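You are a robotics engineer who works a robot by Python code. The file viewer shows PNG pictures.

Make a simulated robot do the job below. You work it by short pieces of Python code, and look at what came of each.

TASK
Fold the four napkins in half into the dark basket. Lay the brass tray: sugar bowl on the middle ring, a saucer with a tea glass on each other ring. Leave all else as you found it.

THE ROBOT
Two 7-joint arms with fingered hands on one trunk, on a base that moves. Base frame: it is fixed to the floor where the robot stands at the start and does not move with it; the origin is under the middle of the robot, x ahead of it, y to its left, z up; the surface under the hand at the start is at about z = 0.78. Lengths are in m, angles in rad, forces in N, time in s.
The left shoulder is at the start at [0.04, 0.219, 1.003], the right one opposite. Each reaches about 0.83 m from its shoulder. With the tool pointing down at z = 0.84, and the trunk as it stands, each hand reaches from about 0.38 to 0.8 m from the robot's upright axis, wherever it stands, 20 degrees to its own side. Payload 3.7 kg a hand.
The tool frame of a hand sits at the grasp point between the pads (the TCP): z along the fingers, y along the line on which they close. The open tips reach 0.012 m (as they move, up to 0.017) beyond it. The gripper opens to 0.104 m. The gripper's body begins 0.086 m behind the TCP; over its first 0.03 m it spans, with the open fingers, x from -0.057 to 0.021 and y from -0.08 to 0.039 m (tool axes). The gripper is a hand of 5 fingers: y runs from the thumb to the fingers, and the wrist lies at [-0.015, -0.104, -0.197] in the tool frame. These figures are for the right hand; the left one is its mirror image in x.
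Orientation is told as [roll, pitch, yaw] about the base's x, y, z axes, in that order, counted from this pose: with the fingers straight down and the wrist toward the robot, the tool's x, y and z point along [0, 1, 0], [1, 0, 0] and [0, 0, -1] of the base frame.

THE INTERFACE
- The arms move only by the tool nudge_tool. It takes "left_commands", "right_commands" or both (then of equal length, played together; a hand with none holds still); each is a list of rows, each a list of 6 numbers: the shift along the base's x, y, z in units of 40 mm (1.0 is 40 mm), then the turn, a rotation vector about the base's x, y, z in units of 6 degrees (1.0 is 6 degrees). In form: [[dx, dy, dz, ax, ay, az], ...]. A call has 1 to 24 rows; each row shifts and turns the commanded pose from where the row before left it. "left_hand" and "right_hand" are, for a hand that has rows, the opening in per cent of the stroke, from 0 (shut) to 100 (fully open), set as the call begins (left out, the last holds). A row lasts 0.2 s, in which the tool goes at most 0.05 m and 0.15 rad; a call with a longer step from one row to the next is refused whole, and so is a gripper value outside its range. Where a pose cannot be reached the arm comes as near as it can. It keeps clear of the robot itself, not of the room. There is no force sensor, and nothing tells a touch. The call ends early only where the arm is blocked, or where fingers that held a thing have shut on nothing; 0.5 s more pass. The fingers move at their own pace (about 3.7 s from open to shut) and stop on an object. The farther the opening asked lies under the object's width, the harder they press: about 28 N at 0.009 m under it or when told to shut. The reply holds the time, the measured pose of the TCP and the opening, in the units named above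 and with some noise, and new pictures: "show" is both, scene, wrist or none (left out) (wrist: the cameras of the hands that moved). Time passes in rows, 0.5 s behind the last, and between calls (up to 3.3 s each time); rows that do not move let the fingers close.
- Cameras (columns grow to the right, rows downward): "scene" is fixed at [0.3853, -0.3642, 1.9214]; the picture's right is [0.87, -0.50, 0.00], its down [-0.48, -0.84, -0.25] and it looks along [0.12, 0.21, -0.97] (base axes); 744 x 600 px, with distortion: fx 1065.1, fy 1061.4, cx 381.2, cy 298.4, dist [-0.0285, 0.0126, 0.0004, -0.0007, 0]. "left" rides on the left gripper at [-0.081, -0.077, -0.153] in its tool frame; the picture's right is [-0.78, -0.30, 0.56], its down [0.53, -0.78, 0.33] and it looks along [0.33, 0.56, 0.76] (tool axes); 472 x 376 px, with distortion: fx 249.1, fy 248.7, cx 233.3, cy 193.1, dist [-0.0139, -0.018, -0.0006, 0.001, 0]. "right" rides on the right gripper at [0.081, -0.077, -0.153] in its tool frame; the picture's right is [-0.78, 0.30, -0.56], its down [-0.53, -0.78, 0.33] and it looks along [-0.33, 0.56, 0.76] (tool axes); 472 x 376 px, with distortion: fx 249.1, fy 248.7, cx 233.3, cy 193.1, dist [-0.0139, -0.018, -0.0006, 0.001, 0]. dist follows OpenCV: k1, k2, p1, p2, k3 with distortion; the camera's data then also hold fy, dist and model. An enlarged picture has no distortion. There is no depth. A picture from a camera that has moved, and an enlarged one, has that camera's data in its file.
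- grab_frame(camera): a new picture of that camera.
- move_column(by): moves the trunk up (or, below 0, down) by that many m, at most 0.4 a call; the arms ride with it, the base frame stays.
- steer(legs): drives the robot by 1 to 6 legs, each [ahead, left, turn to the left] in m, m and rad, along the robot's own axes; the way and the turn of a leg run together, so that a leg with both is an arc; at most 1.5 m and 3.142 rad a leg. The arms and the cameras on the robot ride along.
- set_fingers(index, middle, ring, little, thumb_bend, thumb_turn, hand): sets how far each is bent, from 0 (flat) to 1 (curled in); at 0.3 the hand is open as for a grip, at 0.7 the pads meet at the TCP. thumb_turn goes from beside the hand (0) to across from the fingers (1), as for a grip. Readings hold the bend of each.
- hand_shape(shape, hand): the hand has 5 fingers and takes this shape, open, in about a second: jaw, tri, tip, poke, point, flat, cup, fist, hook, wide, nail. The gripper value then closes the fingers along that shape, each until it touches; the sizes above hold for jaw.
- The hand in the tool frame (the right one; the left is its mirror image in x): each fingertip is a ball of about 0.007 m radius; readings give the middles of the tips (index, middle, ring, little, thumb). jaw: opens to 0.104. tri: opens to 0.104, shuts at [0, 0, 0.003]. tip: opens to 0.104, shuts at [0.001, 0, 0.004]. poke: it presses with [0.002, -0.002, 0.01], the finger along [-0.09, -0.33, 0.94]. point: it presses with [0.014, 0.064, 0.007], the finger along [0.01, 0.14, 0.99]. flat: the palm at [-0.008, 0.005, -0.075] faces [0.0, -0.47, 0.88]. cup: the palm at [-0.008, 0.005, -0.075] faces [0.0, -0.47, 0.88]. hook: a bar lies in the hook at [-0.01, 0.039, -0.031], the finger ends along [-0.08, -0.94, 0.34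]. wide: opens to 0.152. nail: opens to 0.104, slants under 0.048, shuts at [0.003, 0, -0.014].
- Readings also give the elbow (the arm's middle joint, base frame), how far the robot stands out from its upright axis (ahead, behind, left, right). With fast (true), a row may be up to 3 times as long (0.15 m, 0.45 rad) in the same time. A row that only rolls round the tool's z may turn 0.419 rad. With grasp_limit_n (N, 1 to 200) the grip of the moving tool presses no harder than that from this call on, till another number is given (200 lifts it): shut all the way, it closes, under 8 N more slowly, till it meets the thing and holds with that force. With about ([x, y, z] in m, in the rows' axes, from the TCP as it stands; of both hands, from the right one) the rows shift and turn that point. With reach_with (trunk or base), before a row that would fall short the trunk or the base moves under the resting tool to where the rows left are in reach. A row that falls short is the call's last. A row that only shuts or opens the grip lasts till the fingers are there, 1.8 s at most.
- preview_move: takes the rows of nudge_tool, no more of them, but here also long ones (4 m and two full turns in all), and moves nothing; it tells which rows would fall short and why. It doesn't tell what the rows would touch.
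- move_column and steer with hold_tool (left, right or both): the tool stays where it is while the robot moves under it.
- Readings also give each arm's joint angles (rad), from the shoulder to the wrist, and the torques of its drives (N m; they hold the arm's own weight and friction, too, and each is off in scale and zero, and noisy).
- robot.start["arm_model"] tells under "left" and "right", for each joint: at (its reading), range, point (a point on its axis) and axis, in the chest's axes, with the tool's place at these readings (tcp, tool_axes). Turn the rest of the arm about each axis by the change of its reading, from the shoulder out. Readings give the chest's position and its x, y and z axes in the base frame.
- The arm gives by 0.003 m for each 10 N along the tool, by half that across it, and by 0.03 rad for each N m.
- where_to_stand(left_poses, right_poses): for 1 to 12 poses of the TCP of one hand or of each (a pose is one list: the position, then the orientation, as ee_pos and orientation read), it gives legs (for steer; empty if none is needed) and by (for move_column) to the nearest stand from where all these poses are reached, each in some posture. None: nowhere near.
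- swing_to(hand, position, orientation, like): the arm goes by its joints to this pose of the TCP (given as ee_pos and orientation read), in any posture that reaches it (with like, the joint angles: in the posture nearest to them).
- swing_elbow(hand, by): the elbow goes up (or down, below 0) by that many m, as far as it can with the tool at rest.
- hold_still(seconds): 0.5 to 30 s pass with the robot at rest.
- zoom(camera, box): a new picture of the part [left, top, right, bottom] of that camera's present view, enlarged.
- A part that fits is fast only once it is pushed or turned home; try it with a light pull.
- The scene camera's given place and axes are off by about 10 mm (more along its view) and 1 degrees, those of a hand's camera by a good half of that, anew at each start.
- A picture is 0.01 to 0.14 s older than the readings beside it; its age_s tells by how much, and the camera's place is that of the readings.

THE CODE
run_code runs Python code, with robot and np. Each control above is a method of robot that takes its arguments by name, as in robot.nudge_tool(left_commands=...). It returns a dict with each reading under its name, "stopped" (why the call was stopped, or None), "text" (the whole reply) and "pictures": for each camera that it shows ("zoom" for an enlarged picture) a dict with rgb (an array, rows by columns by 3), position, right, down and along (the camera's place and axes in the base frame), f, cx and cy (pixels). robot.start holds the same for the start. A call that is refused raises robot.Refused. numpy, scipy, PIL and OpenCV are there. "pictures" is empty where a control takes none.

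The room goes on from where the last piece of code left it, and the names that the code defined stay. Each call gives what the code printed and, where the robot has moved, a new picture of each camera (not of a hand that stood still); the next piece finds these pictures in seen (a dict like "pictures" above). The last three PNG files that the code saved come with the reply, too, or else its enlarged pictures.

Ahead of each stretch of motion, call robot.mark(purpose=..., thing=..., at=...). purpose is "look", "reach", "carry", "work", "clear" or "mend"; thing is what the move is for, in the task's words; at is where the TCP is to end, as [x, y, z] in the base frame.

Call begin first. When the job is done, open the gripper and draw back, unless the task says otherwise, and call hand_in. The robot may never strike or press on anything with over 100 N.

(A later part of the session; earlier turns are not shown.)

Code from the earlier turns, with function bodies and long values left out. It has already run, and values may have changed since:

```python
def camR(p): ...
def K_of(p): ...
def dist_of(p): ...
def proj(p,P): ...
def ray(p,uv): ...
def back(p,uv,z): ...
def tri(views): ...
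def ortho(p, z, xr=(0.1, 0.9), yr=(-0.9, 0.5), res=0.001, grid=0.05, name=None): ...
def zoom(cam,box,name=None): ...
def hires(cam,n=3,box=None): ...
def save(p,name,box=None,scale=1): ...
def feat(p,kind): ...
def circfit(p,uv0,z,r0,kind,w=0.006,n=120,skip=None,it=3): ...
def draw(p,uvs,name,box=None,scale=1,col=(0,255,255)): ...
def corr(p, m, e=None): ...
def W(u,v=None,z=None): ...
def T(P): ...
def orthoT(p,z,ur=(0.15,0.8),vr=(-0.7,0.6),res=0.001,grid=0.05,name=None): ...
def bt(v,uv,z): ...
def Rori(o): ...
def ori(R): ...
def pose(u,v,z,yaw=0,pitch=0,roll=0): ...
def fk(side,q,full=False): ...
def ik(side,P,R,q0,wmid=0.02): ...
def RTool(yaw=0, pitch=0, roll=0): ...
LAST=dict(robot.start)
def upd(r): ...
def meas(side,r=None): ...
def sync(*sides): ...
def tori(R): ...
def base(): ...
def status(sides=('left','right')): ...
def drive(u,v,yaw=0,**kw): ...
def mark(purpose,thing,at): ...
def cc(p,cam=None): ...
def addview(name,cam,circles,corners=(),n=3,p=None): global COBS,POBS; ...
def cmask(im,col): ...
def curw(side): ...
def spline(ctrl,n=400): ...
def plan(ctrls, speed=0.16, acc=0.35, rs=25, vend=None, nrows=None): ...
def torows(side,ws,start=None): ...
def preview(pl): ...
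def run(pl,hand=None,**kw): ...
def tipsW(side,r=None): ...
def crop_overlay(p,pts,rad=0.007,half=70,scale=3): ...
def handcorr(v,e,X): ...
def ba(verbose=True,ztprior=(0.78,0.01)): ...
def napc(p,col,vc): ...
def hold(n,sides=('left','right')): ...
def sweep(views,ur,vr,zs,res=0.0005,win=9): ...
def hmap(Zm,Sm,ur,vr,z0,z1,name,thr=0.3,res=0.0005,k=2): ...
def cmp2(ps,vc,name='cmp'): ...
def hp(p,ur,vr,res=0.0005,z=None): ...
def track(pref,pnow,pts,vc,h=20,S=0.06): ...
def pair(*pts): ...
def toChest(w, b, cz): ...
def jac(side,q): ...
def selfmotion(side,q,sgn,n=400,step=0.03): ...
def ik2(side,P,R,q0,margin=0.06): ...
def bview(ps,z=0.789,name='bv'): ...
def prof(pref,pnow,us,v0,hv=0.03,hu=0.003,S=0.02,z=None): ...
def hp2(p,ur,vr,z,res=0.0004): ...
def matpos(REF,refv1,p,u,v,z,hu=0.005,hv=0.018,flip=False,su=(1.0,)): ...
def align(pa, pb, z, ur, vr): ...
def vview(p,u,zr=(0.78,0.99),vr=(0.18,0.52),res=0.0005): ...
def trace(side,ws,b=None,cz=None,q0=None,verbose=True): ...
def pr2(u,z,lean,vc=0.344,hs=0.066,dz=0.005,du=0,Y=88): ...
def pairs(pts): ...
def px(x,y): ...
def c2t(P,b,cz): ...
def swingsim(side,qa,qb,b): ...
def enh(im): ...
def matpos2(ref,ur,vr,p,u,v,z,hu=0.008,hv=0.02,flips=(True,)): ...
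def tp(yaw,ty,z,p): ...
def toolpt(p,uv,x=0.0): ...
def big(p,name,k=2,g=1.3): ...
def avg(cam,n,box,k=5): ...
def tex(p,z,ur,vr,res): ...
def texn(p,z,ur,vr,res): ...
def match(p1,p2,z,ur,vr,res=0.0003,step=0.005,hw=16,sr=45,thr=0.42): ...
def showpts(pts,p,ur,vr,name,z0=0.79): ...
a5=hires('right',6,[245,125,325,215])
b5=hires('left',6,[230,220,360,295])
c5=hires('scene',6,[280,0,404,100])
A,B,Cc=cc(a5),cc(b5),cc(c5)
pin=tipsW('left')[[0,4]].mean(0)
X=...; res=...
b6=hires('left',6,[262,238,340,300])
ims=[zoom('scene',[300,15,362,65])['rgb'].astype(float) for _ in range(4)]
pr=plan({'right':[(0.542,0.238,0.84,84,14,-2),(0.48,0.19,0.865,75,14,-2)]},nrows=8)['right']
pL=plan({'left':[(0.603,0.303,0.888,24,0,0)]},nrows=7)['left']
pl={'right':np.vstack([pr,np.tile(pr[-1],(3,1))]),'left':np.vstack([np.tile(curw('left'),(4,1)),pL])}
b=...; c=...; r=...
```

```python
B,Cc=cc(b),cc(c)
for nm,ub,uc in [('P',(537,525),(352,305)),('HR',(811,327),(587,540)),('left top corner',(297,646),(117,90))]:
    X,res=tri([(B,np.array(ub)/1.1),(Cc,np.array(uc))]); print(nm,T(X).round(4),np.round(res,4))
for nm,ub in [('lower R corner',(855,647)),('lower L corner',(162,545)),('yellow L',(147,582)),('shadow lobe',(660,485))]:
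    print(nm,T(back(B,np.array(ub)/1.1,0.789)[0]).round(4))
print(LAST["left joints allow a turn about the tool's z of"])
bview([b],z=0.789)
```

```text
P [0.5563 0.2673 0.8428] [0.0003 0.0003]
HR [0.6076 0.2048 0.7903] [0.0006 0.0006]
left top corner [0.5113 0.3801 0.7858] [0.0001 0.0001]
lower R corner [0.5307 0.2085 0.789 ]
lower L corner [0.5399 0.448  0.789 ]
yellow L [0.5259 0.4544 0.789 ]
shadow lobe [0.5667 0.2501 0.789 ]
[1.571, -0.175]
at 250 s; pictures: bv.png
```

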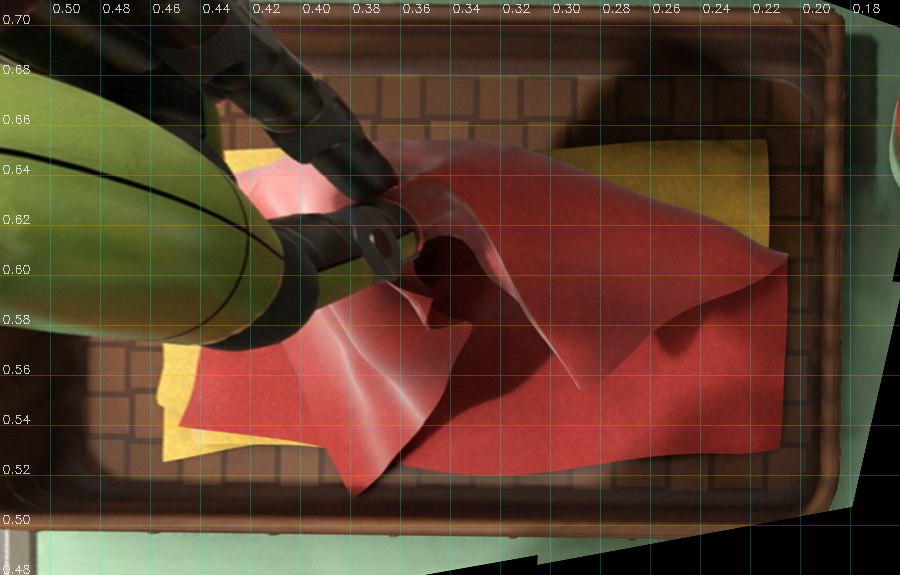

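```python
mark('mend','red napkin',(0.597,0.305,0.836))
pl=plan({'left':[(0.585,0.335,0.888,16,0,0),(0.575,0.352,0.882,12,0,0),(0.578,0.340,0.858,12,0,0),(0.597,0.305,0.838,20,0,0)]},speed=0.05,acc=0.15)
r=preview(pl)
if 'every row' in r['text']:
    r=run(pl)
    if r['stopped']: sync()
    status(('left',))
    b=hires('left',3,[130,140,472,376]); big(b,'z2',1.1)
    c=hires('scene',4,[240,0,480,170]); big(c,'z3',1.0); bview([b],z=0.791)
```

```text
preview rows 14 : every row is in reach
left fingertips at the last pose, as now bent (base frame): [[0.662, 0.145, 0.834], [0.653, 0.154, 0.896], [0.649, 0.17, 0.903], [0.646, 0.182, 0.908], [0.648, 0.145, 0.835]]
t 254.0 stopped None base [-0.0389  0.3432 -0.175 ] chest z 1.0013
  left [0.5974 0.305  0.8369] ypr [20.1 -0.1  0.1] open 0.0073 meas-cmd mm [ 0.4 -0.  -1.1] 
     q [1.698, -0.08, -1.693, 0.897, 1.121, -1.403, 1.384] tau [19.36, 1.03, 3.67, -0.63, -0.57, 0.1, 0.04] elbow [0.31 0.52 1.04]
at 254 s; pictures: scene, left, z2.png, z3.png, bv.png
```

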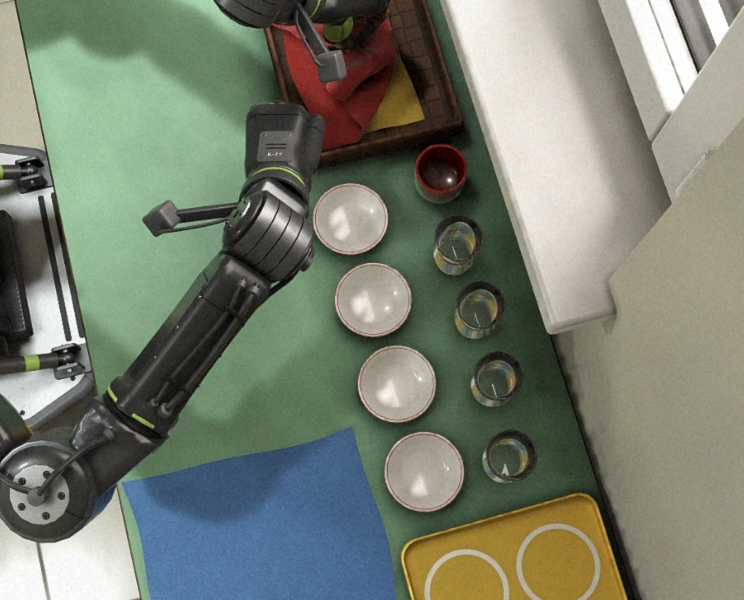

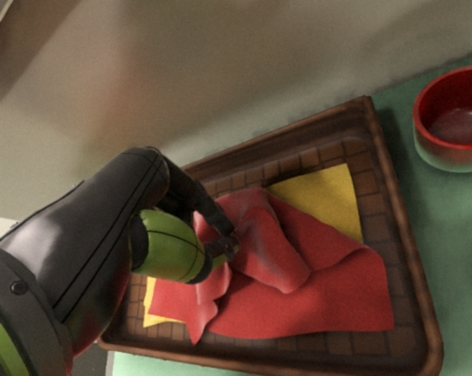

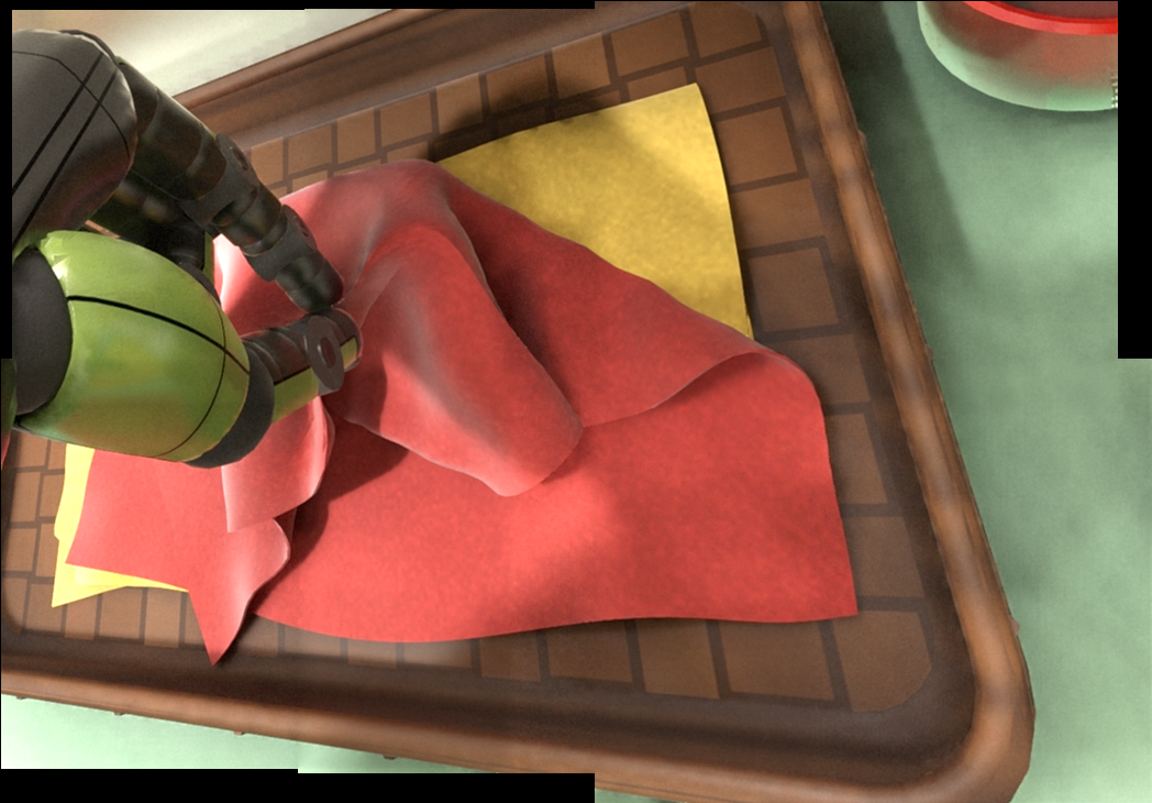

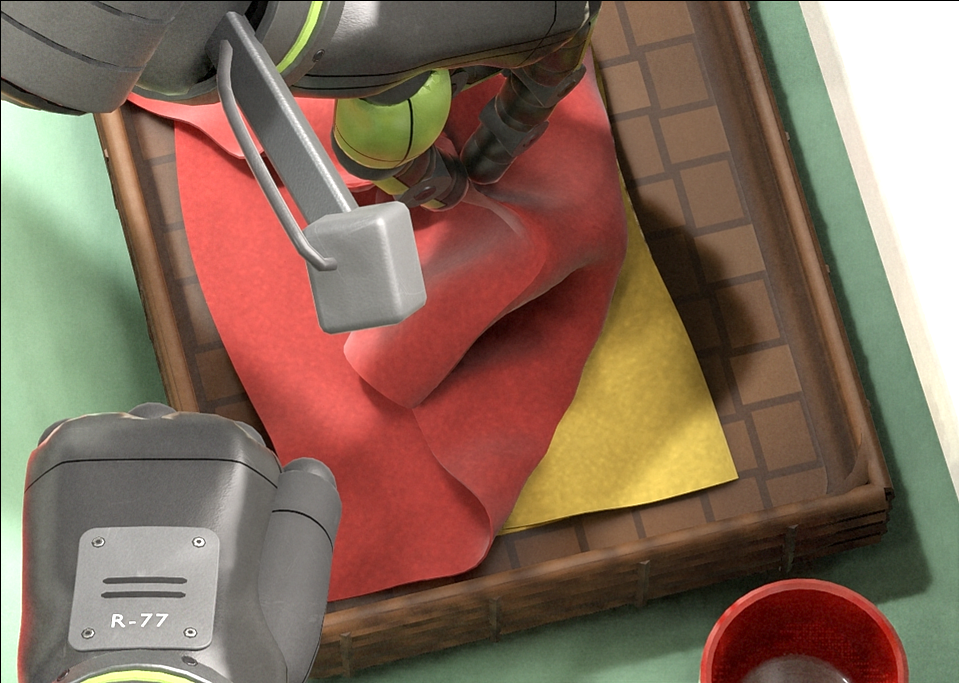

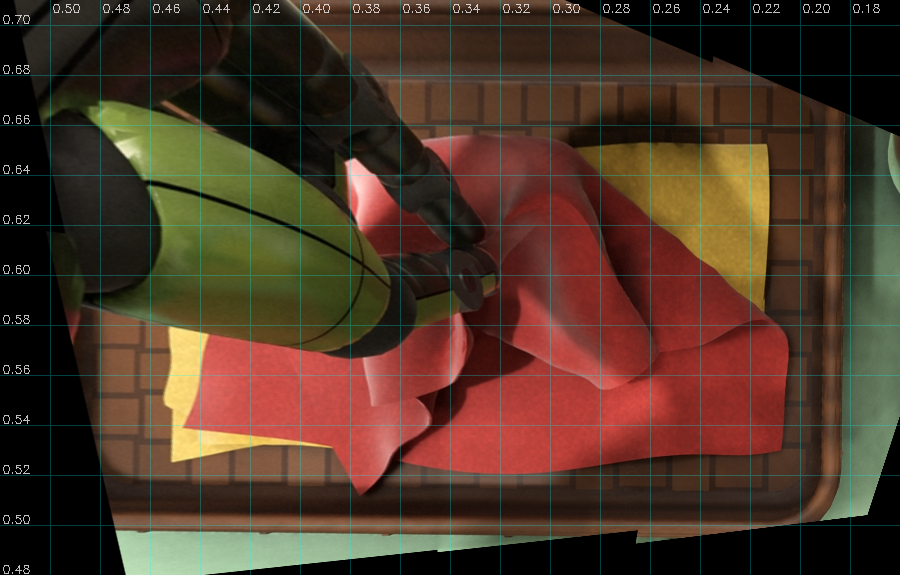

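```python
am=robot.start['arm_model']; print([j['range'] for j in am['right']['joints']] if isinstance(am['right'],dict) and 'joints' in am['right'] else am['right'])
def lin(a,b,n=5): return [np.array(a)+(np.array(b)-np.array(a))*f for f in np.arange(1,n+1)/n]
print('left up'); o=trace('left',lin(curw('left'),(0.44,0.36,1.17,0,25,0),5))
print('right'); o2=trace('right',lin(curw('right'),(0.44,0.25,0.92,0,0,75),6)+[(0.44,0.35,0.92,0,0,75),(0.44,0.35,0.92,-30,0,75),(0.44,0.35,0.92,-60,0,75)])
```

```text
{'at': [-0.10507, 2.07904, 0.3269, 1.91358, 1.79769, -0.99763, 0.54838], 'range': [[-1.15192, 2.96706], [-0.40143, 2.56563], [-2.56563, 2.56563], [0.03491, 2.51327], [-2.86234, 2.86234], [-2.00713, 2.00713], [-3.00197, 3.00197]], 'point': [[0.0386, -0.149, 0.0009], [0.0386, -0.2175, 0.001], [0.0434, -0.3006, 0.0472], [0.074, -0.4912, 0.1586], [0.1655, -0.4653, 0.1696], [0.3443, -0.3775, 0.171], [0.3777, -0.3772, 0.1273]], 'axis': [[0.0, -1.0, 0.0016], [-0.9946, 0.0002, 0.1034], [0.0503, -0.8728, 0.4855], [-0.2338, 0.4623, 0.8554], [0.8976, 0.4408, 0.0071], [0.4168, -0.8537, 0.3123], [0.6075, 0.006, -0.7943]], 'slides': [False, False, False, False, False, False, False], 'tcp': [0.4501, -0.3612, -0.0254], 'tool_axes': [[-0.0031, 1.0, 0.0052], [1.0, 0.003, 0.0071], [0.0071, 0.0052, -1.0]]}
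left up
l [ 0.566  0.316  0.904 16.     5.     0.   ] err 0.0000 [ 1.79  0.04 -1.6   1.2   1.05 -1.53  1.43]
l [ 0.534  0.327  0.971 12.    10.     0.   ] err 0.0000 [ 1.86  0.14 -1.49  1.41  1.02 -1.64  1.42]
l [ 0.503  0.338  1.037  8.    15.     0.   ] err 0.0000 [ 1.93  0.2  -1.37  1.55  1.   -1.74  1.36]
l [ 0.471  0.349  1.104  4.    20.     0.   ] err 0.0000 [ 2.01  0.25 -1.26  1.63  1.02 -1.8   1.28]
l [ 0.44  0.36  1.17  0.   25.    0.  ] err 0.0000 [ 2.08  0.27 -1.13  1.65  1.03 -1.85  1.18]
right
r [ 0.473  0.2    0.874 62.5   11.667 10.833] err 0.0000 [ 1.37  0.86 -1.16  1.56  1.97 -1.13 -0.45]
r [ 0.467  0.21   0.883 50.     9.333 23.667] err 0.0000 [ 1.38  0.87 -1.18  1.56  2.   -1.1  -0.19]
r [ 0.46   0.22   0.893 37.5    7.    36.5  ] err 0.0000 [ 1.36  0.92 -1.18  1.61  2.05 -1.    0.07]
r [ 0.453  0.23   0.902 25.     4.667 49.333] err 0.0000 [ 1.3   0.99 -1.19  1.72  2.07 -0.83  0.33]
r [ 0.447  0.24   0.911 12.5    2.333 62.167] err 0.0000 [ 1.22  1.08 -1.19  1.88  2.01 -0.56  0.62]
r [ 0.44  0.25  0.92  0.    0.   75.  ] err 0.0000 [ 1.1   1.15 -1.17  2.07  1.51 -0.27  1.29]
r [ 0.44  0.35  0.92  0.    0.   75.  ] err 0.0000 [ 0.97  0.8  -1.    2.09  0.84 -0.54  1.82]
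r [  0.44   0.35   0.92 -30.     0.    75.  ] err 0.0000 [ 0.74  0.48 -0.89  2.33  0.02 -1.29  2.26]
r [  0.44   0.35   0.92 -60.     0.    75.  ] err 0.0000 [ 0.61  0.01 -0.96  2.2  -0.69 -1.77  2.16]
at 254 s; pictures: none, as the robot has not moved
```

```python
mark('mend','red napkin',(0.43,0.37,1.17))
pl=plan({'left':[(0.59,0.32,0.94,16,5,0),(0.56,0.345,1.09,6,28,0),(0.43,0.37,1.17,0,45,0)],
         'right':[(0.46,0.19,0.90,55,10,20),(0.43,0.20,0.92,20,5,55),(0.42,0.22,0.925,0,0,72)]},speed=0.13,acc=0.2,rs=30)
r=preview(pl)
if 'every row' in r['text']:
    r=run(pl,hand={'right':55})
    if r['stopped']: sync()
    status()
    a=hires('right',2); save(a,'z1')
    b=hires('left',2); save(b,'z2')
```

```text
preview rows 22 : every row is in reach
left fingertips at the last pose, as now bent (base frame): [[0.517, 0.248, 1.172], [0.471, 0.27, 1.21], [0.469, 0.287, 1.213], [0.467, 0.3, 1.215], [0.507, 0.251, 1.163]]
right fingertips at the last pose, as now bent (base frame): [[0.467, 0.111, 0.927], [0.445, 0.057, 0.933], [0.44, 0.047, 0.92], [0.437, 0.037, 0.911], [0.456, 0.111, 0.923]]
t 259.5 stopped None base [-0.0389  0.3432 -0.175 ] chest z 1.0018
  left [0.4307 0.3702 1.1698] ypr [-0.1 44.5  0.3] open 0.007 meas-cmd mm [ 0.7  0.2 -0.2] 
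     q [2.283, 0.433, -1.45, 1.99, 0.904, -1.653, 1.489] tau [11.38, 0.62, 4.01, -3.21, -1.05, 0.06, 0.05] elbow [0.22 0.68 1.2 ]
  right [0.4201 0.2206 0.9249] ypr [-0.1 -0.  72.1] open 0.0601 meas-cmd mm [ 0.1  0.6 -0.1] 
     q [1.281, 1.276, -1.346, 2.122, 1.726, -0.255, 1.114] tau [13.76, 1.41, 6.56, 1.51, -0.07, 1.06, 0.04] elbow [ 0.1  -0.17  0.98]
at 261 s; pictures: scene, right, left, z1.png, z2.png
```

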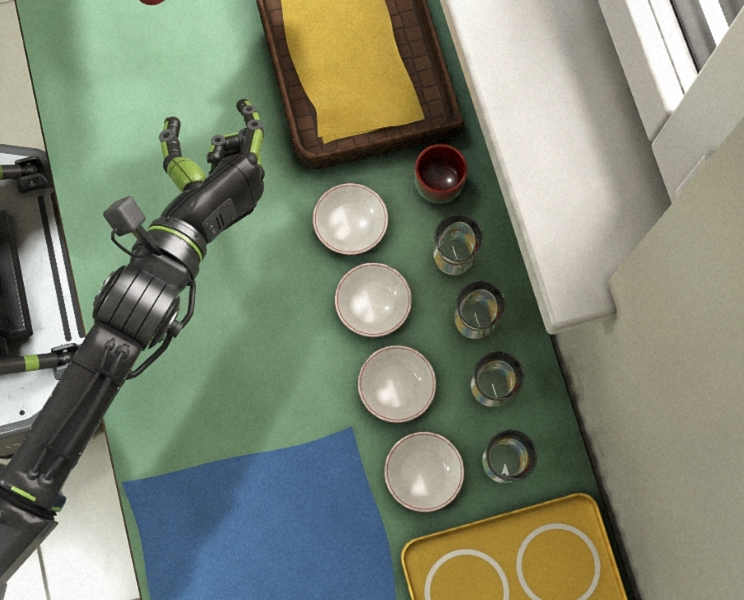

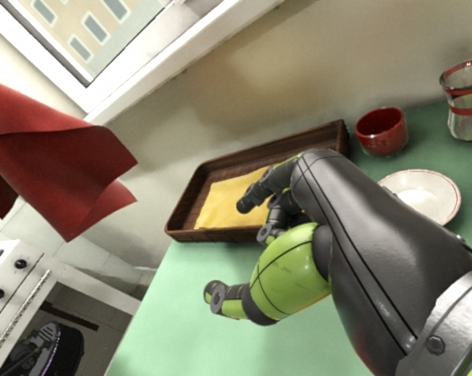

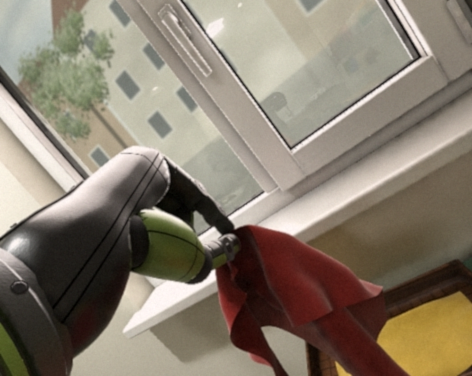

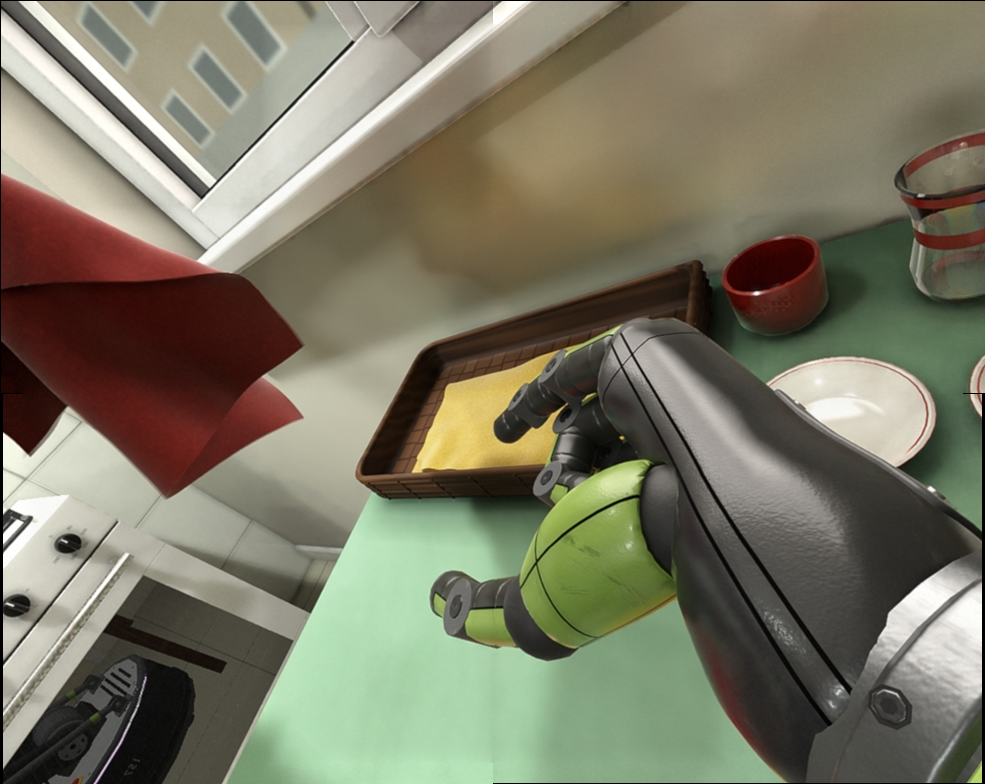

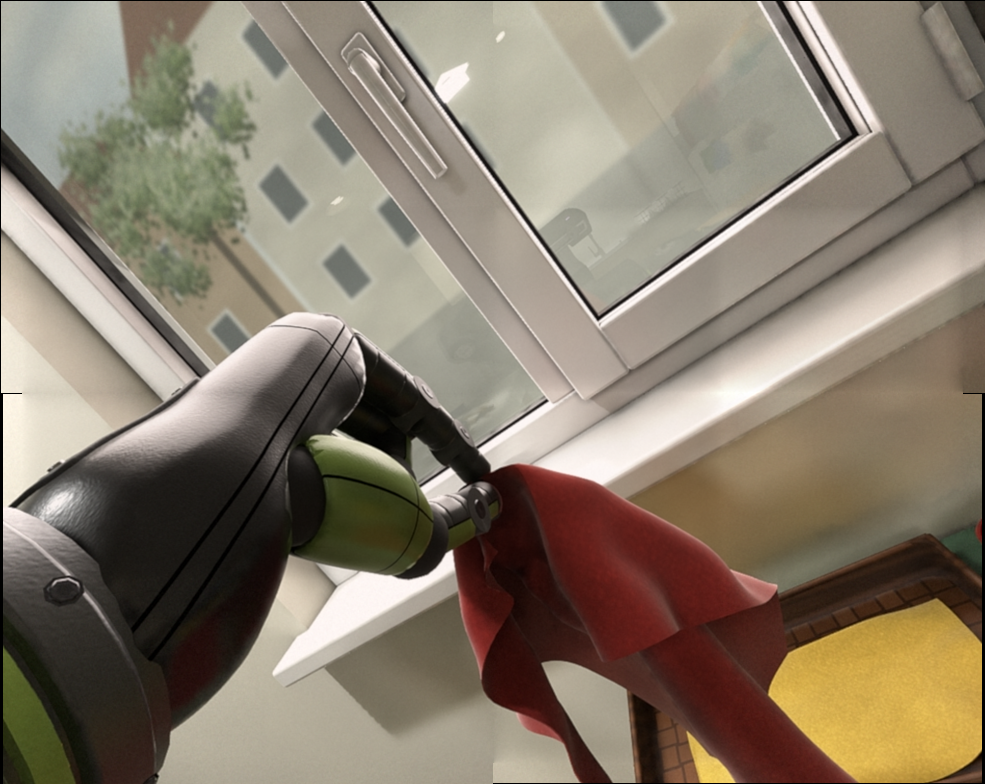

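```python
a=hires('right',4,[0,70,170,260]); big(a,'z1',1.3,1.8)
b=hires('left',4,[205,210,410,376]); big(b,'z2',1.2,1.8)
c=hires('scene',6,[100,0,224,60]); big(c,'z3',1.0,1.3)
G=tipsW('left')[[0,4]].mean(0); print(T(G), T(a['position']), T(b['position']))
```

```text
[0.4326 0.3699 1.168 ] [0.3437 0.1008 1.0485] [0.27   0.2888 1.224 ]
at 261 s; pictures: z1.png, z2.png, z3.png
```

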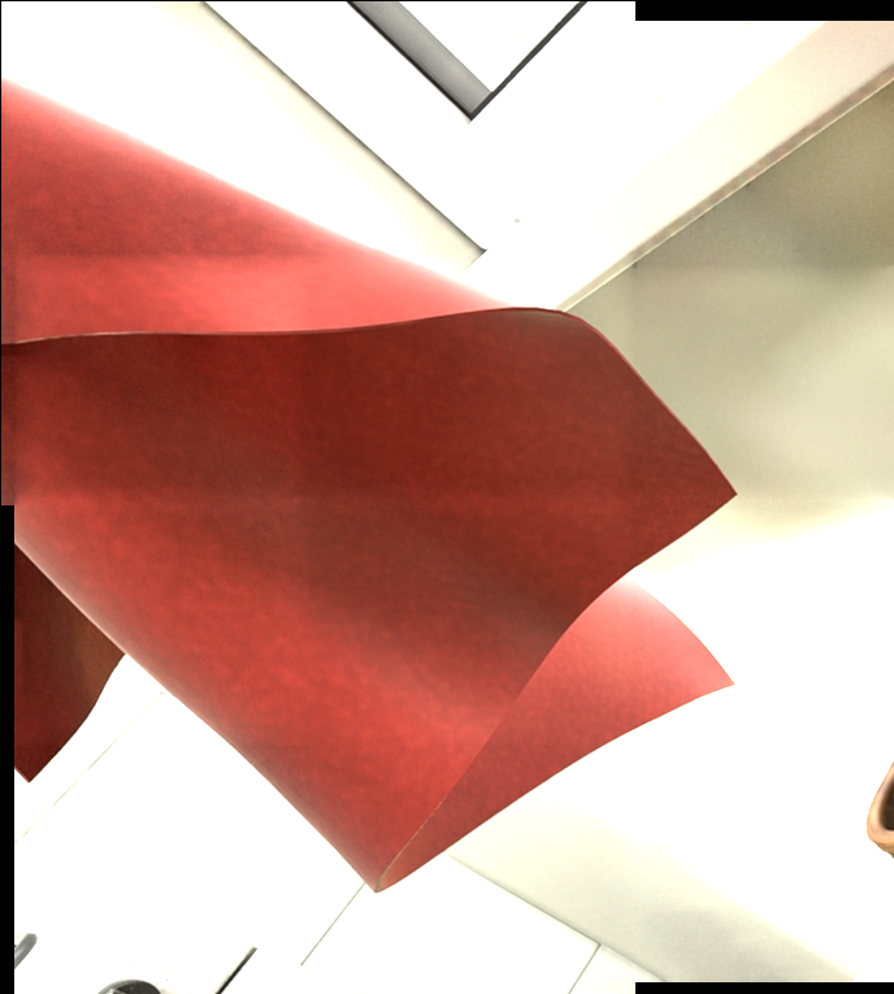

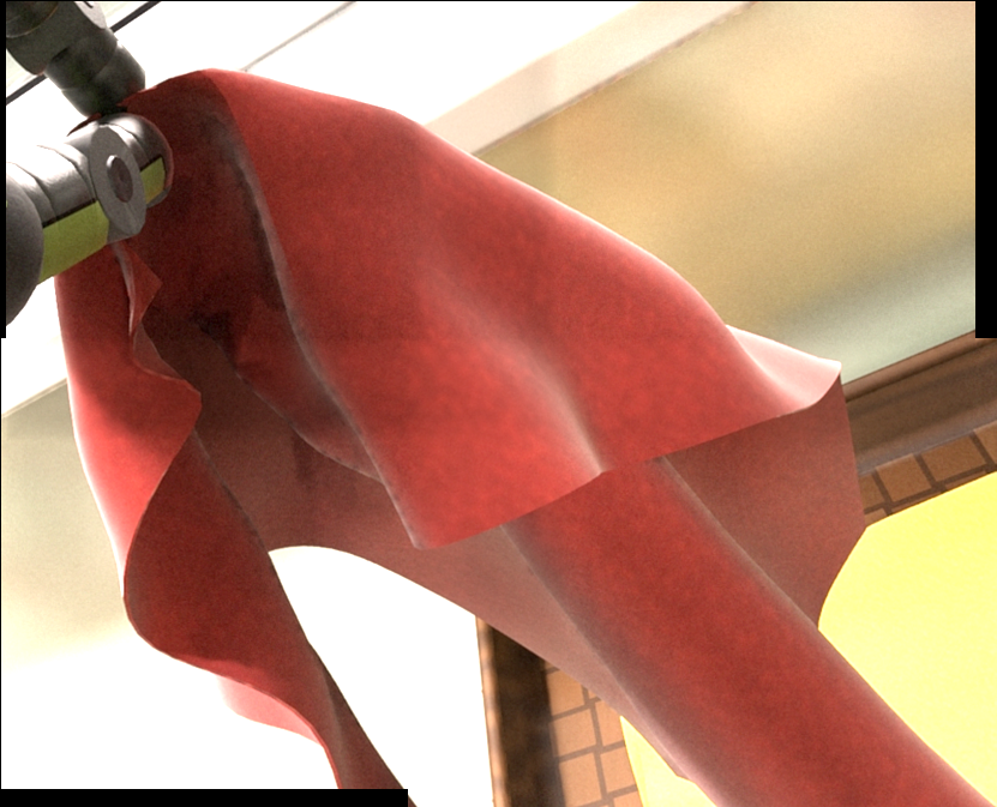

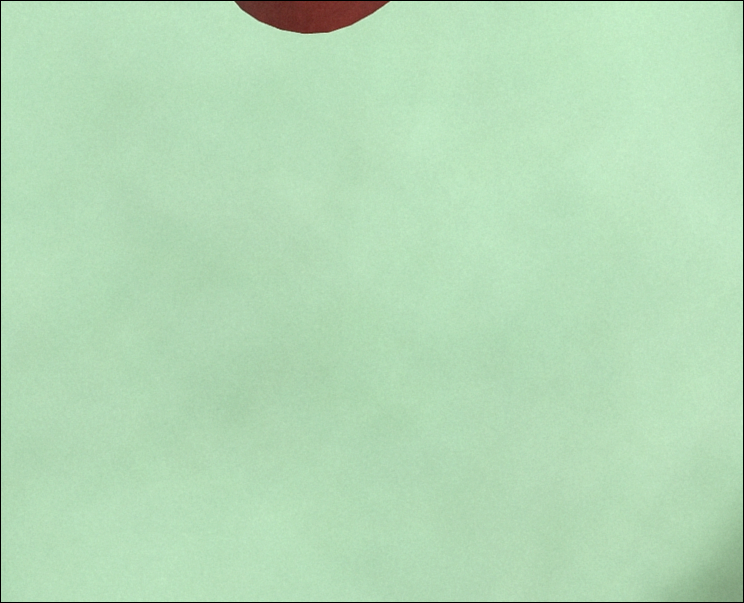

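```python
A,B=cc(a),cc(b)
def t2(ua,ub,ka=1.3,kb=1.2,nm=''):
    X,res=tri([(A,np.array(ua)/ka),(B,np.array(ub)/kb)]); print(nm,T(X).round(4),np.round(res,4),'dG',np.linalg.norm(X-G).round(3)); return T(X)
LR=t2((737,493),(865,527),nm='LR')
def curve(pa,pb,ka,kb,A,B,thr=0.002):
    pb=np.array(pb,float)/kb; s=np.r_[0,np.cumsum(np.linalg.norm(np.diff(pb,axis=0),axis=1))]
    pd=np.array([np.interp(np.linspace(0,s[-1],200),s,pb[:,j]) for j in range(2)]).T
    for e in pa:
        out=[tri([(A,np.array(e)/ka),(B,x)]) for x in pd]; rs=np.array([o[1][0] for o in out])
        idx=[i for i in range(200) if rs[i]<=rs[max(i-1,0)] and rs[i]<=rs[min(i+1,199)] and rs[i]<thr]
        print(e,[(T(out[i][0]).round(4).tolist(),round(rs[i],4)) for i in idx])
print('side edge'); curve([(700,445),(660,395),(610,340),(570,315),(510,310),(400,322),(250,333),(100,335),(5,343)],[(865,527),(855,450),(845,400),(840,365),(820,398),(790,412),(700,440),(600,472),(500,520),(420,547)],1.3,1.2,A,B)
print('bottom edge'); curve([(700,520),(660,548),(620,580),(580,615)],[(865,527),(840,565),(825,595),(818,625)],1.3,1.2,A,B)
for nm,uv,d in [('X',(735,683),0.265),('fold',(380,890),0.215),('TL',(30,780),0.178)]:
    dr=ray(A,np.array(uv)/1.3)[0]; o=A['position']-G; bq=o@dr; disc=bq*bq-(o@o-d*d)
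    print(nm,[T(A['position']+t*dr).round(3) for t in (-bq-np.sqrt(max(disc,0)),-bq+np.sqrt(max(disc,0)))],disc>0)
```

```text
LR [0.4738 0.3161 0.9872] [0.0008 0.0008] dG 0.193
side edge
(700, 445) [([0.473, 0.3117, 0.9987], np.float64(0.0001)), ([0.5264, 0.4015, 0.9771], np.float64(0.0))]
(660, 395) [([0.4726, 0.3071, 1.0105], np.float64(0.0)), ([0.4991, 0.351, 1.0021], np.float64(0.0))]
(610, 340) [([0.4715, 0.3029, 1.0229], np.float64(0.0001)), ([0.474, 0.3068, 1.0224], np.float64(0.0001))]
(570, 315) [([0.4686, 0.3008, 1.03], np.float64(0.0001)), ([0.4695, 0.3022, 1.0299], np.float64(0.0001))]
(510, 310) [([0.4616, 0.3, 1.0368], np.float64(0.0001)), ([0.4623, 0.3015, 1.0366], np.float64(0.0001))]
(400, 322) [([0.4479, 0.3004, 1.0458], np.float64(0.0)), ([0.4496, 0.304, 1.0456], np.float64(0.0001))]
(250, 333) [([0.4323, 0.3002, 1.0569], np.float64(0.0001)), ([0.4369, 0.3113, 1.0572], np.float64(0.0))]
(100, 335) [([0.4197, 0.2997, 1.0669], np.float64(0.0)), ([0.426, 0.3173, 1.0683], np.float64(0.0))]
(5, 343) [([0.4121, 0.2997, 1.0721], np.float64(0.0001)), ([0.4202, 0.3248, 1.0748], np.float64(0.0))]
bottom edge
(700, 520) [([0.4681, 0.3248, 0.987], np.float64(0.0))]
(660, 548) [([0.4607, 0.3302, 0.9884], np.float64(0.0))]
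(620, 580) [([0.4526, 0.3322, 0.9911], np.float64(0.0016))]
(580, 615) []
X [array([0.37 , 0.153, 1.029]), array([0.495, 0.438, 0.919])] True
fold [array([0.368, 0.232, 1.016]), array([0.4  , 0.433, 0.965])] True
TL [array([0.367, 0.265, 1.04 ]), array([0.392, 0.471, 1.028])] True
at 261 s; pictures: none, as the robot has not moved
```

```python
Q=np.array([0.4658,0.3213,0.9985]); o_=(30,12,88); Rq=RTool(*o_); print(Rq.round(2))
tcp=Q-0.003*Rq[:,2]; pre=tcp-0.05*Rq[:,2]
mark('mend','red napkin',tcp)
pl=plan({'right':[tuple(pre-0.02*Rq[:,2]+[0,0,-0.01])+(28,10,86),tuple(tcp)+o_]},speed=0.1,acc=0.25,vend=(0.04,0.02))
r=preview(pl)
if 'every row' in r['text']:
    r=run(pl,hand=40); status(); print(T(tipsW('right'))[[0,4]].round(4))
    a=hires('right',3,[100,100,330,330]); big(a,'z1',1.2,1.6)
    b=hires('left',4,[300,250,472,376]); big(b,'z2',1.2,1.8)
```

```text
[[-0.2   0.85 -0.49]
 [-0.07  0.49  0.87]
 [ 0.98  0.21 -0.03]]
preview rows 12 : every row is in reach
right fingertips at the last pose, as now bent (base frame): [[0.566, 0.205, 1.006], [0.543, 0.145, 0.991], [0.546, 0.136, 0.975], [0.549, 0.13, 0.964], [0.497, 0.185, 0.991]]
t 264.7 stopped None base [-0.0389  0.3432 -0.175 ] chest z 1.0028
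  left [0.431  0.3709 1.1697] ypr [-0.1 44.5  0.3] open 0.007 meas-cmd mm [ 1.   0.9 -0.3] 
     q [2.283, 0.433, -1.45, 1.993, 0.904, -1.655, 1.491] tau [11.53, -0.11, 4.16, -3.92, -1.04, 0.01, 0.06] elbow [0.22 0.68 1.2 ]
  right [0.4673 0.3195 0.9989] ypr [29.8 11.8 87.8] open 0.0416 meas-cmd mm [0.1 0.8 0.3] 
     q [1.038, 0.593, -0.794, 1.461, 2.438, -0.873, 0.202] tau [20.35, 1.43, 6.03, 3.76, 0.82, 0.42, 0.04] elbow [ 0.24 -0.04  0.88]
[[0.489  0.3366 1.0048]
 [0.4414 0.3079 0.993 ]]
at 265 s; pictures: scene, right, z1.png, z2.png
```

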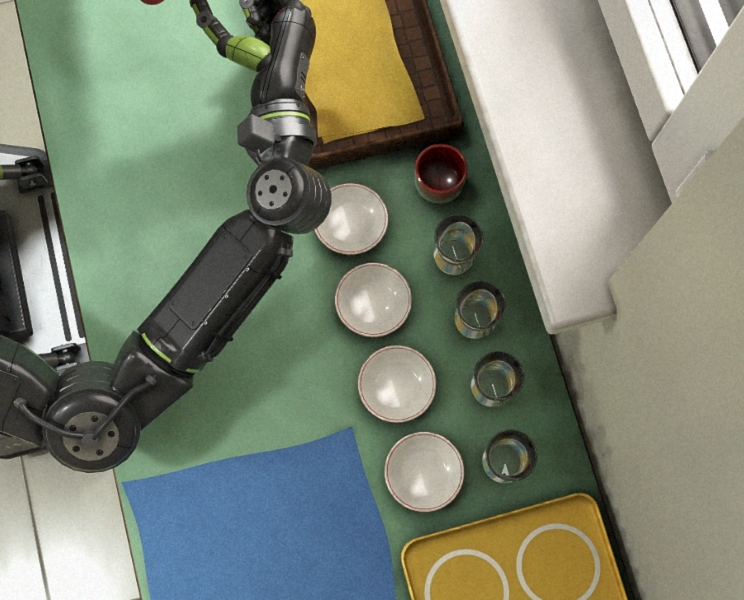

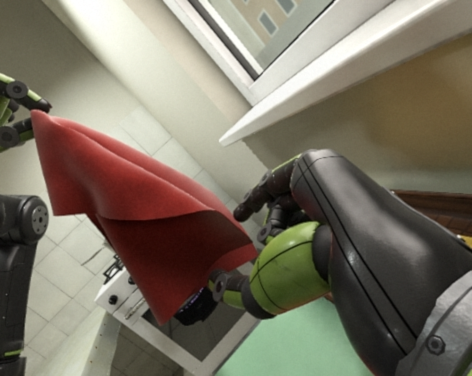

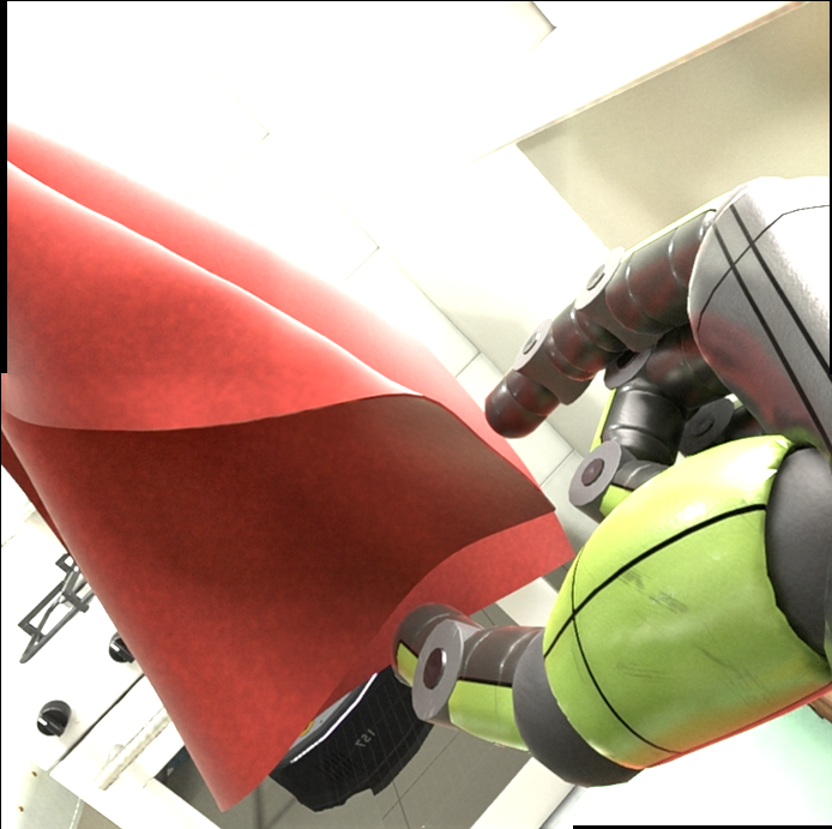

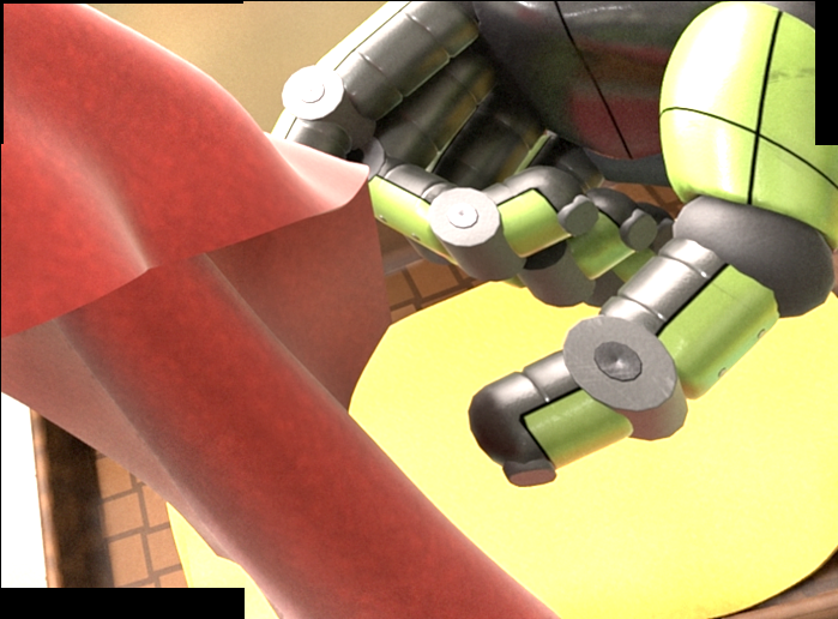

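```python
A2,B2=cc(a),cc(b); P,Rm=meas('right')
X,res=tri([(A2,np.array((555,511))/1.2),(A,np.array((737,493))/1.3)]); print('right views',T(X).round(4),np.round(res,4),'tool',((X-P)@Rm).round(4))
X,res=tri([(A2,np.array((555,511))/1.2),(B2,np.array((390,323))/1.2)]); print('right+left',T(X).round(4),np.round(res,4),'tool',((X-P)@Rm).round(4))
print(proj(A2,P+0.003*Rm[:,2])*1.2, proj(B2,P+0.003*Rm[:,2])*1.2, proj(B2,tipsW('right')[4])*1.2,proj(A2,tipsW('right')[4])*1.2)
```

```text
right views [0.478  0.3241 0.9842] [0.0002 0.0002] tool [-0.0167  0.0083 -0.0006]
right+left [0.477  0.3182 0.9861] [0.0009 0.0009] tool [-0.0143  0.005  -0.0054]
[[474.4949 510.368 ]] [[360.318  327.6808]] [[494.523  424.3565]] [[427.3753 641.5528]]
at 265 s; pictures: none, as the robot has not moved
```

```python
w=curw('right'); w[:3]+=0.004*Rq[:,2]+0.004*Rq[:,1]-0.002*Rq[:,0]
pl=plan({'right':[tuple(w)]},nrows=3); pl['right']=np.vstack([pl['right'],np.tile(w,(5,1))])
r=run(pl,hand=0,grasp_limit_n=12)
if r['stopped']: sync()
status(('right',)); print(LAST['right_fingertips'][0],LAST['right_fingertips'][4],LAST['right_bend'])
a=hires('right',4,[170,170,300,290]); big(a,'z1',1.5,1.4)
b=hires('left',4,[300,250,472,376]); big(b,'z2',1.2,1.8)
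```

```text
t 266.8 stopped None base [-0.0389  0.3432 -0.175 ] chest z 1.0028
  right [0.469  0.3241 0.9972] ypr [29.8 11.8 87.8] open 0.0 meas-cmd mm [-0.1 -0.1 -0.1] 
     q [1.04, 0.579, -0.799, 1.452, 2.431, -0.869, 0.201] tau [20.85, 1.19, 5.71, 4.15, 0.79, 0.47, 0.01] elbow [ 0.24 -0.04  0.88]
[0.0016, 0.005, 0.0052] [0.0003, -0.0092, 0.0047] [0.66, 0.93, 0.95, 0.96, 0.7, 1.0]
at 268 s; pictures: scene, right, z1.png, z2.png
```

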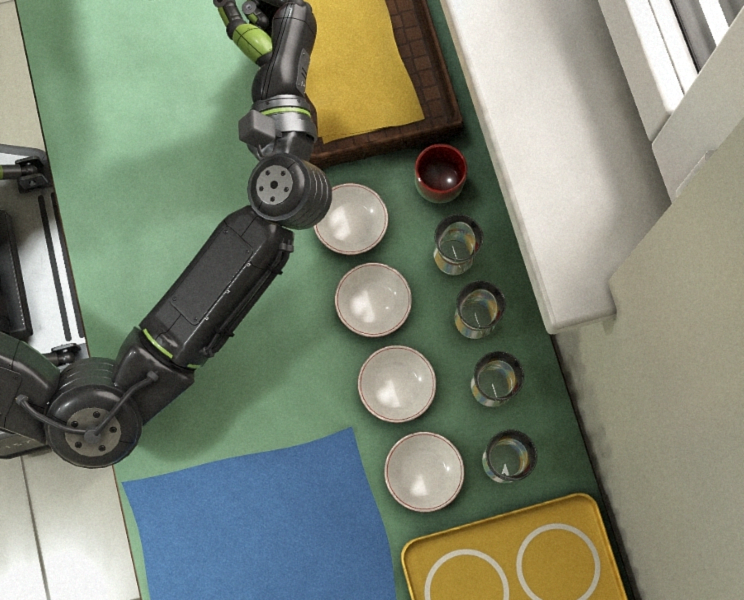

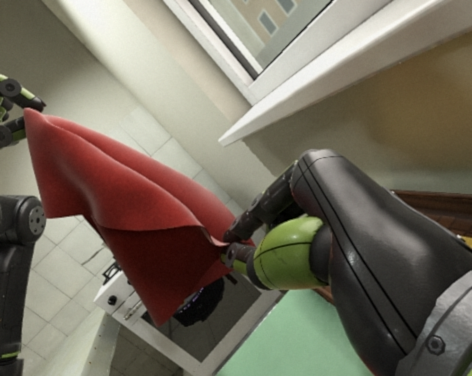

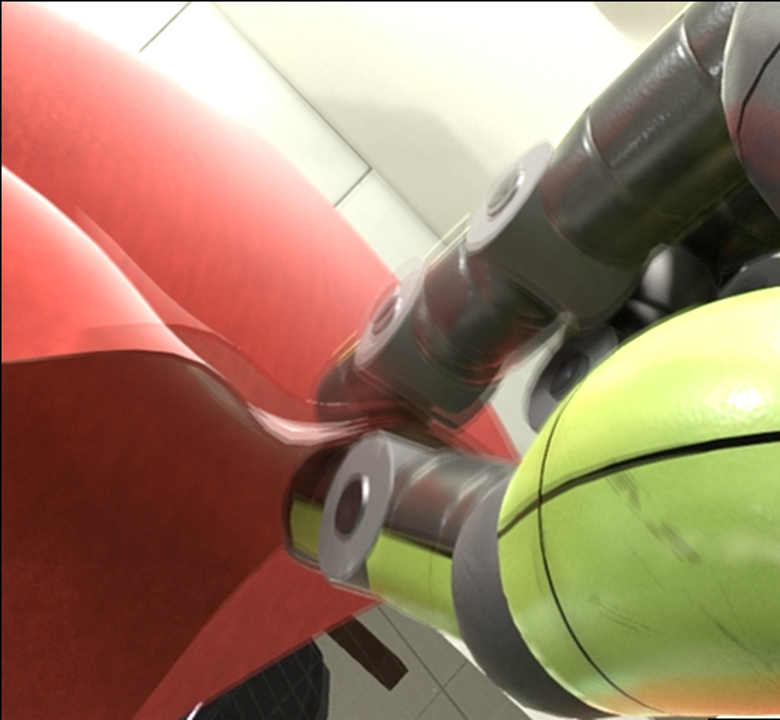

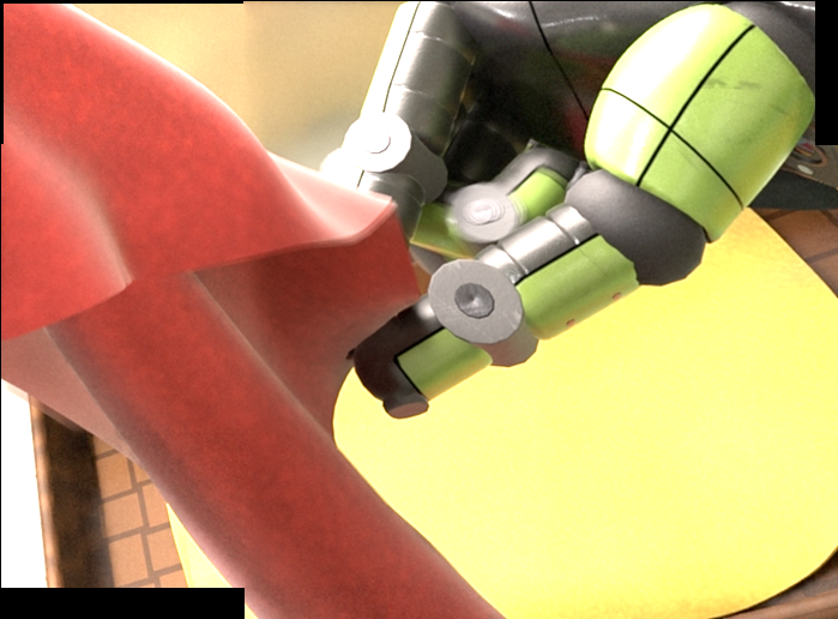

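```python
mark('mend','red napkin',(0.43,0.30,1.19))
pl=plan({'right':[(0.45,0.23,1.10,10,25,62),(0.43,0.30,1.19,0,35,20)],'left':[(0.43,0.44,1.11,0,25,-40),(0.43,0.40,1.04,0,10,-70)]},speed=0.12,acc=0.2,rs=30)
r=preview(pl)
if 'every row' in r['text']:
    r=run(pl)
    if r['stopped']: sync()
    status()
```

```text
preview rows 17 : every row is in reach
left fingertips at the last pose, as now bent (base frame): [[0.524, 0.275, 1.041], [0.529, 0.337, 1.051], [0.532, 0.349, 1.038], [0.534, 0.357, 1.028], [0.511, 0.28, 1.038]]
right fingertips at the last pose, as now bent (base frame): [[0.497, 0.185, 1.19], [0.454, 0.163, 1.23], [0.447, 0.147, 1.23], [0.442, 0.135, 1.23], [0.488, 0.183, 1.182]]
t 272.7 stopped None base [-0.0389  0.3432 -0.175 ] chest z 1.001
  left [0.4307 0.4005 1.0397] ypr [ -0.1  10.  -69.8] open 0.007 meas-cmd mm [ 0.7  0.5 -0.3] 
     q [1.531, 1.075, -1.253, 2.142, 1.211, -0.471, 1.703] tau [11.72, 0.19, 6.06, -1.0, -0.09, 0.94, -0.03] elbow [0.17 0.83 1.  ]
  right [0.4298 0.3003 1.1899] ypr [ 0.2 34.7 19.7] open 0.0 meas-cmd mm [-0.2  0.3 -0.1] 
     q [2.178, 0.628, -1.267, 1.929, 1.133, -1.379, 1.401] tau [16.04, -1.43, 5.03, -3.97, -0.99, 0.52, 0.03] elbow [ 0.21 -0.05  1.16]
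at 273 s; pictures: scene, right, left
```

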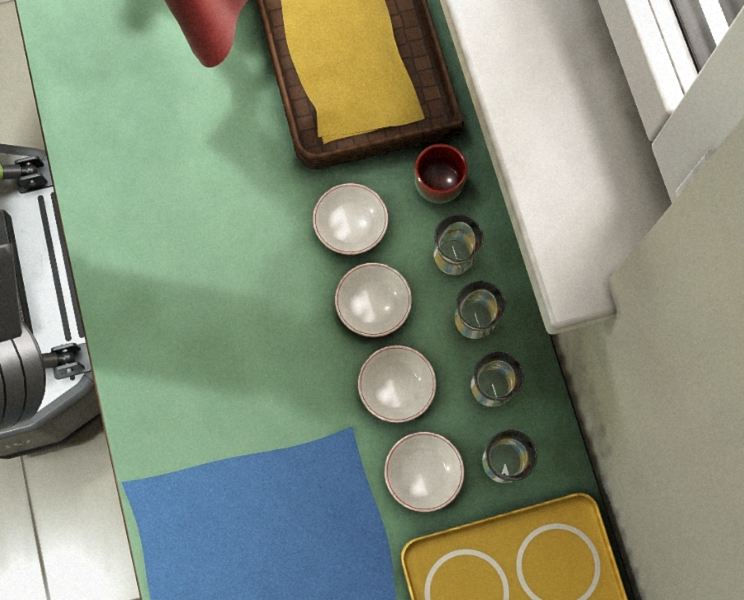

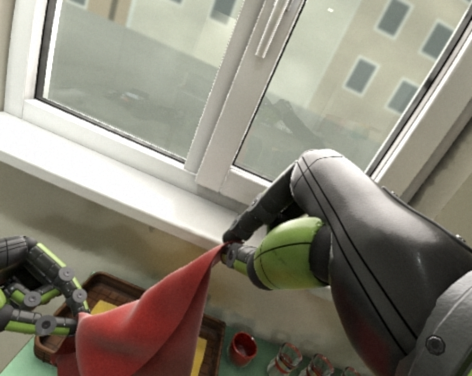

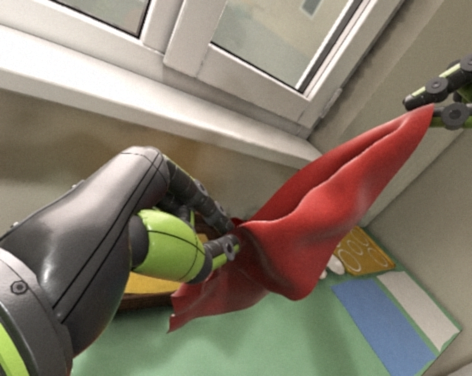

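```python
mark('mend','red napkin',(0.42,0.44,0.96))
pl=plan({'left':[(0.43,0.415,1.025,0,8,-72),(0.42,0.44,0.96,0,0,-80)]},speed=0.08,acc=0.12)
r=preview(pl)
if 'every row' in r['text']:
    r=run(pl,hand=42); status(('left',))
```

```text
preview rows 9 : every row is in reach
left fingertips at the last pose, as now bent (base frame): [[0.524, 0.316, 0.96], [0.531, 0.379, 0.961], [0.532, 0.389, 0.946], [0.532, 0.395, 0.935], [0.511, 0.321, 0.959]]
t 275.3 stopped None base [-0.0389  0.3432 -0.175 ] chest z 1.0011
  left [0.4211 0.441  0.9594] ypr [  0.1  -0.  -79.9] open 0.0407 meas-cmd mm [ 1.1  1.  -0.6] 
     q [1.312, 1.237, -1.353, 2.152, 1.536, -0.164, 1.414] tau [10.42, 2.43, 5.51, 0.58, 0.13, 1.04, -0.01] elbow [0.12 0.86 0.97]
at 275 s; pictures: scene, left
```

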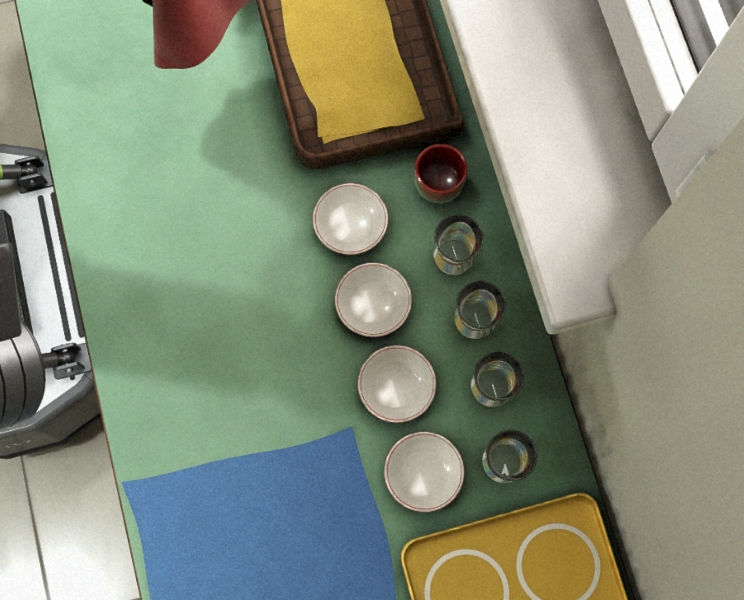

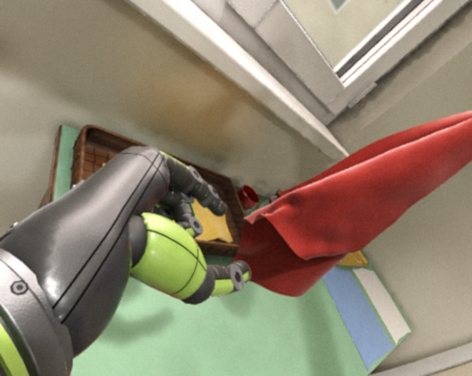

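```python
a=hires('right',3,[90,220,300,376]); big(a,'z1',1.4,1.5)
b=hires('left',3,[200,60,472,330]); big(b,'z2',1.2,1.3)
c=hires('scene',4,[90,0,276,150]); big(c,'z3',1.0,1.2)
```

```text
at 280 s; pictures: z1.png, z2.png, z3.png
```

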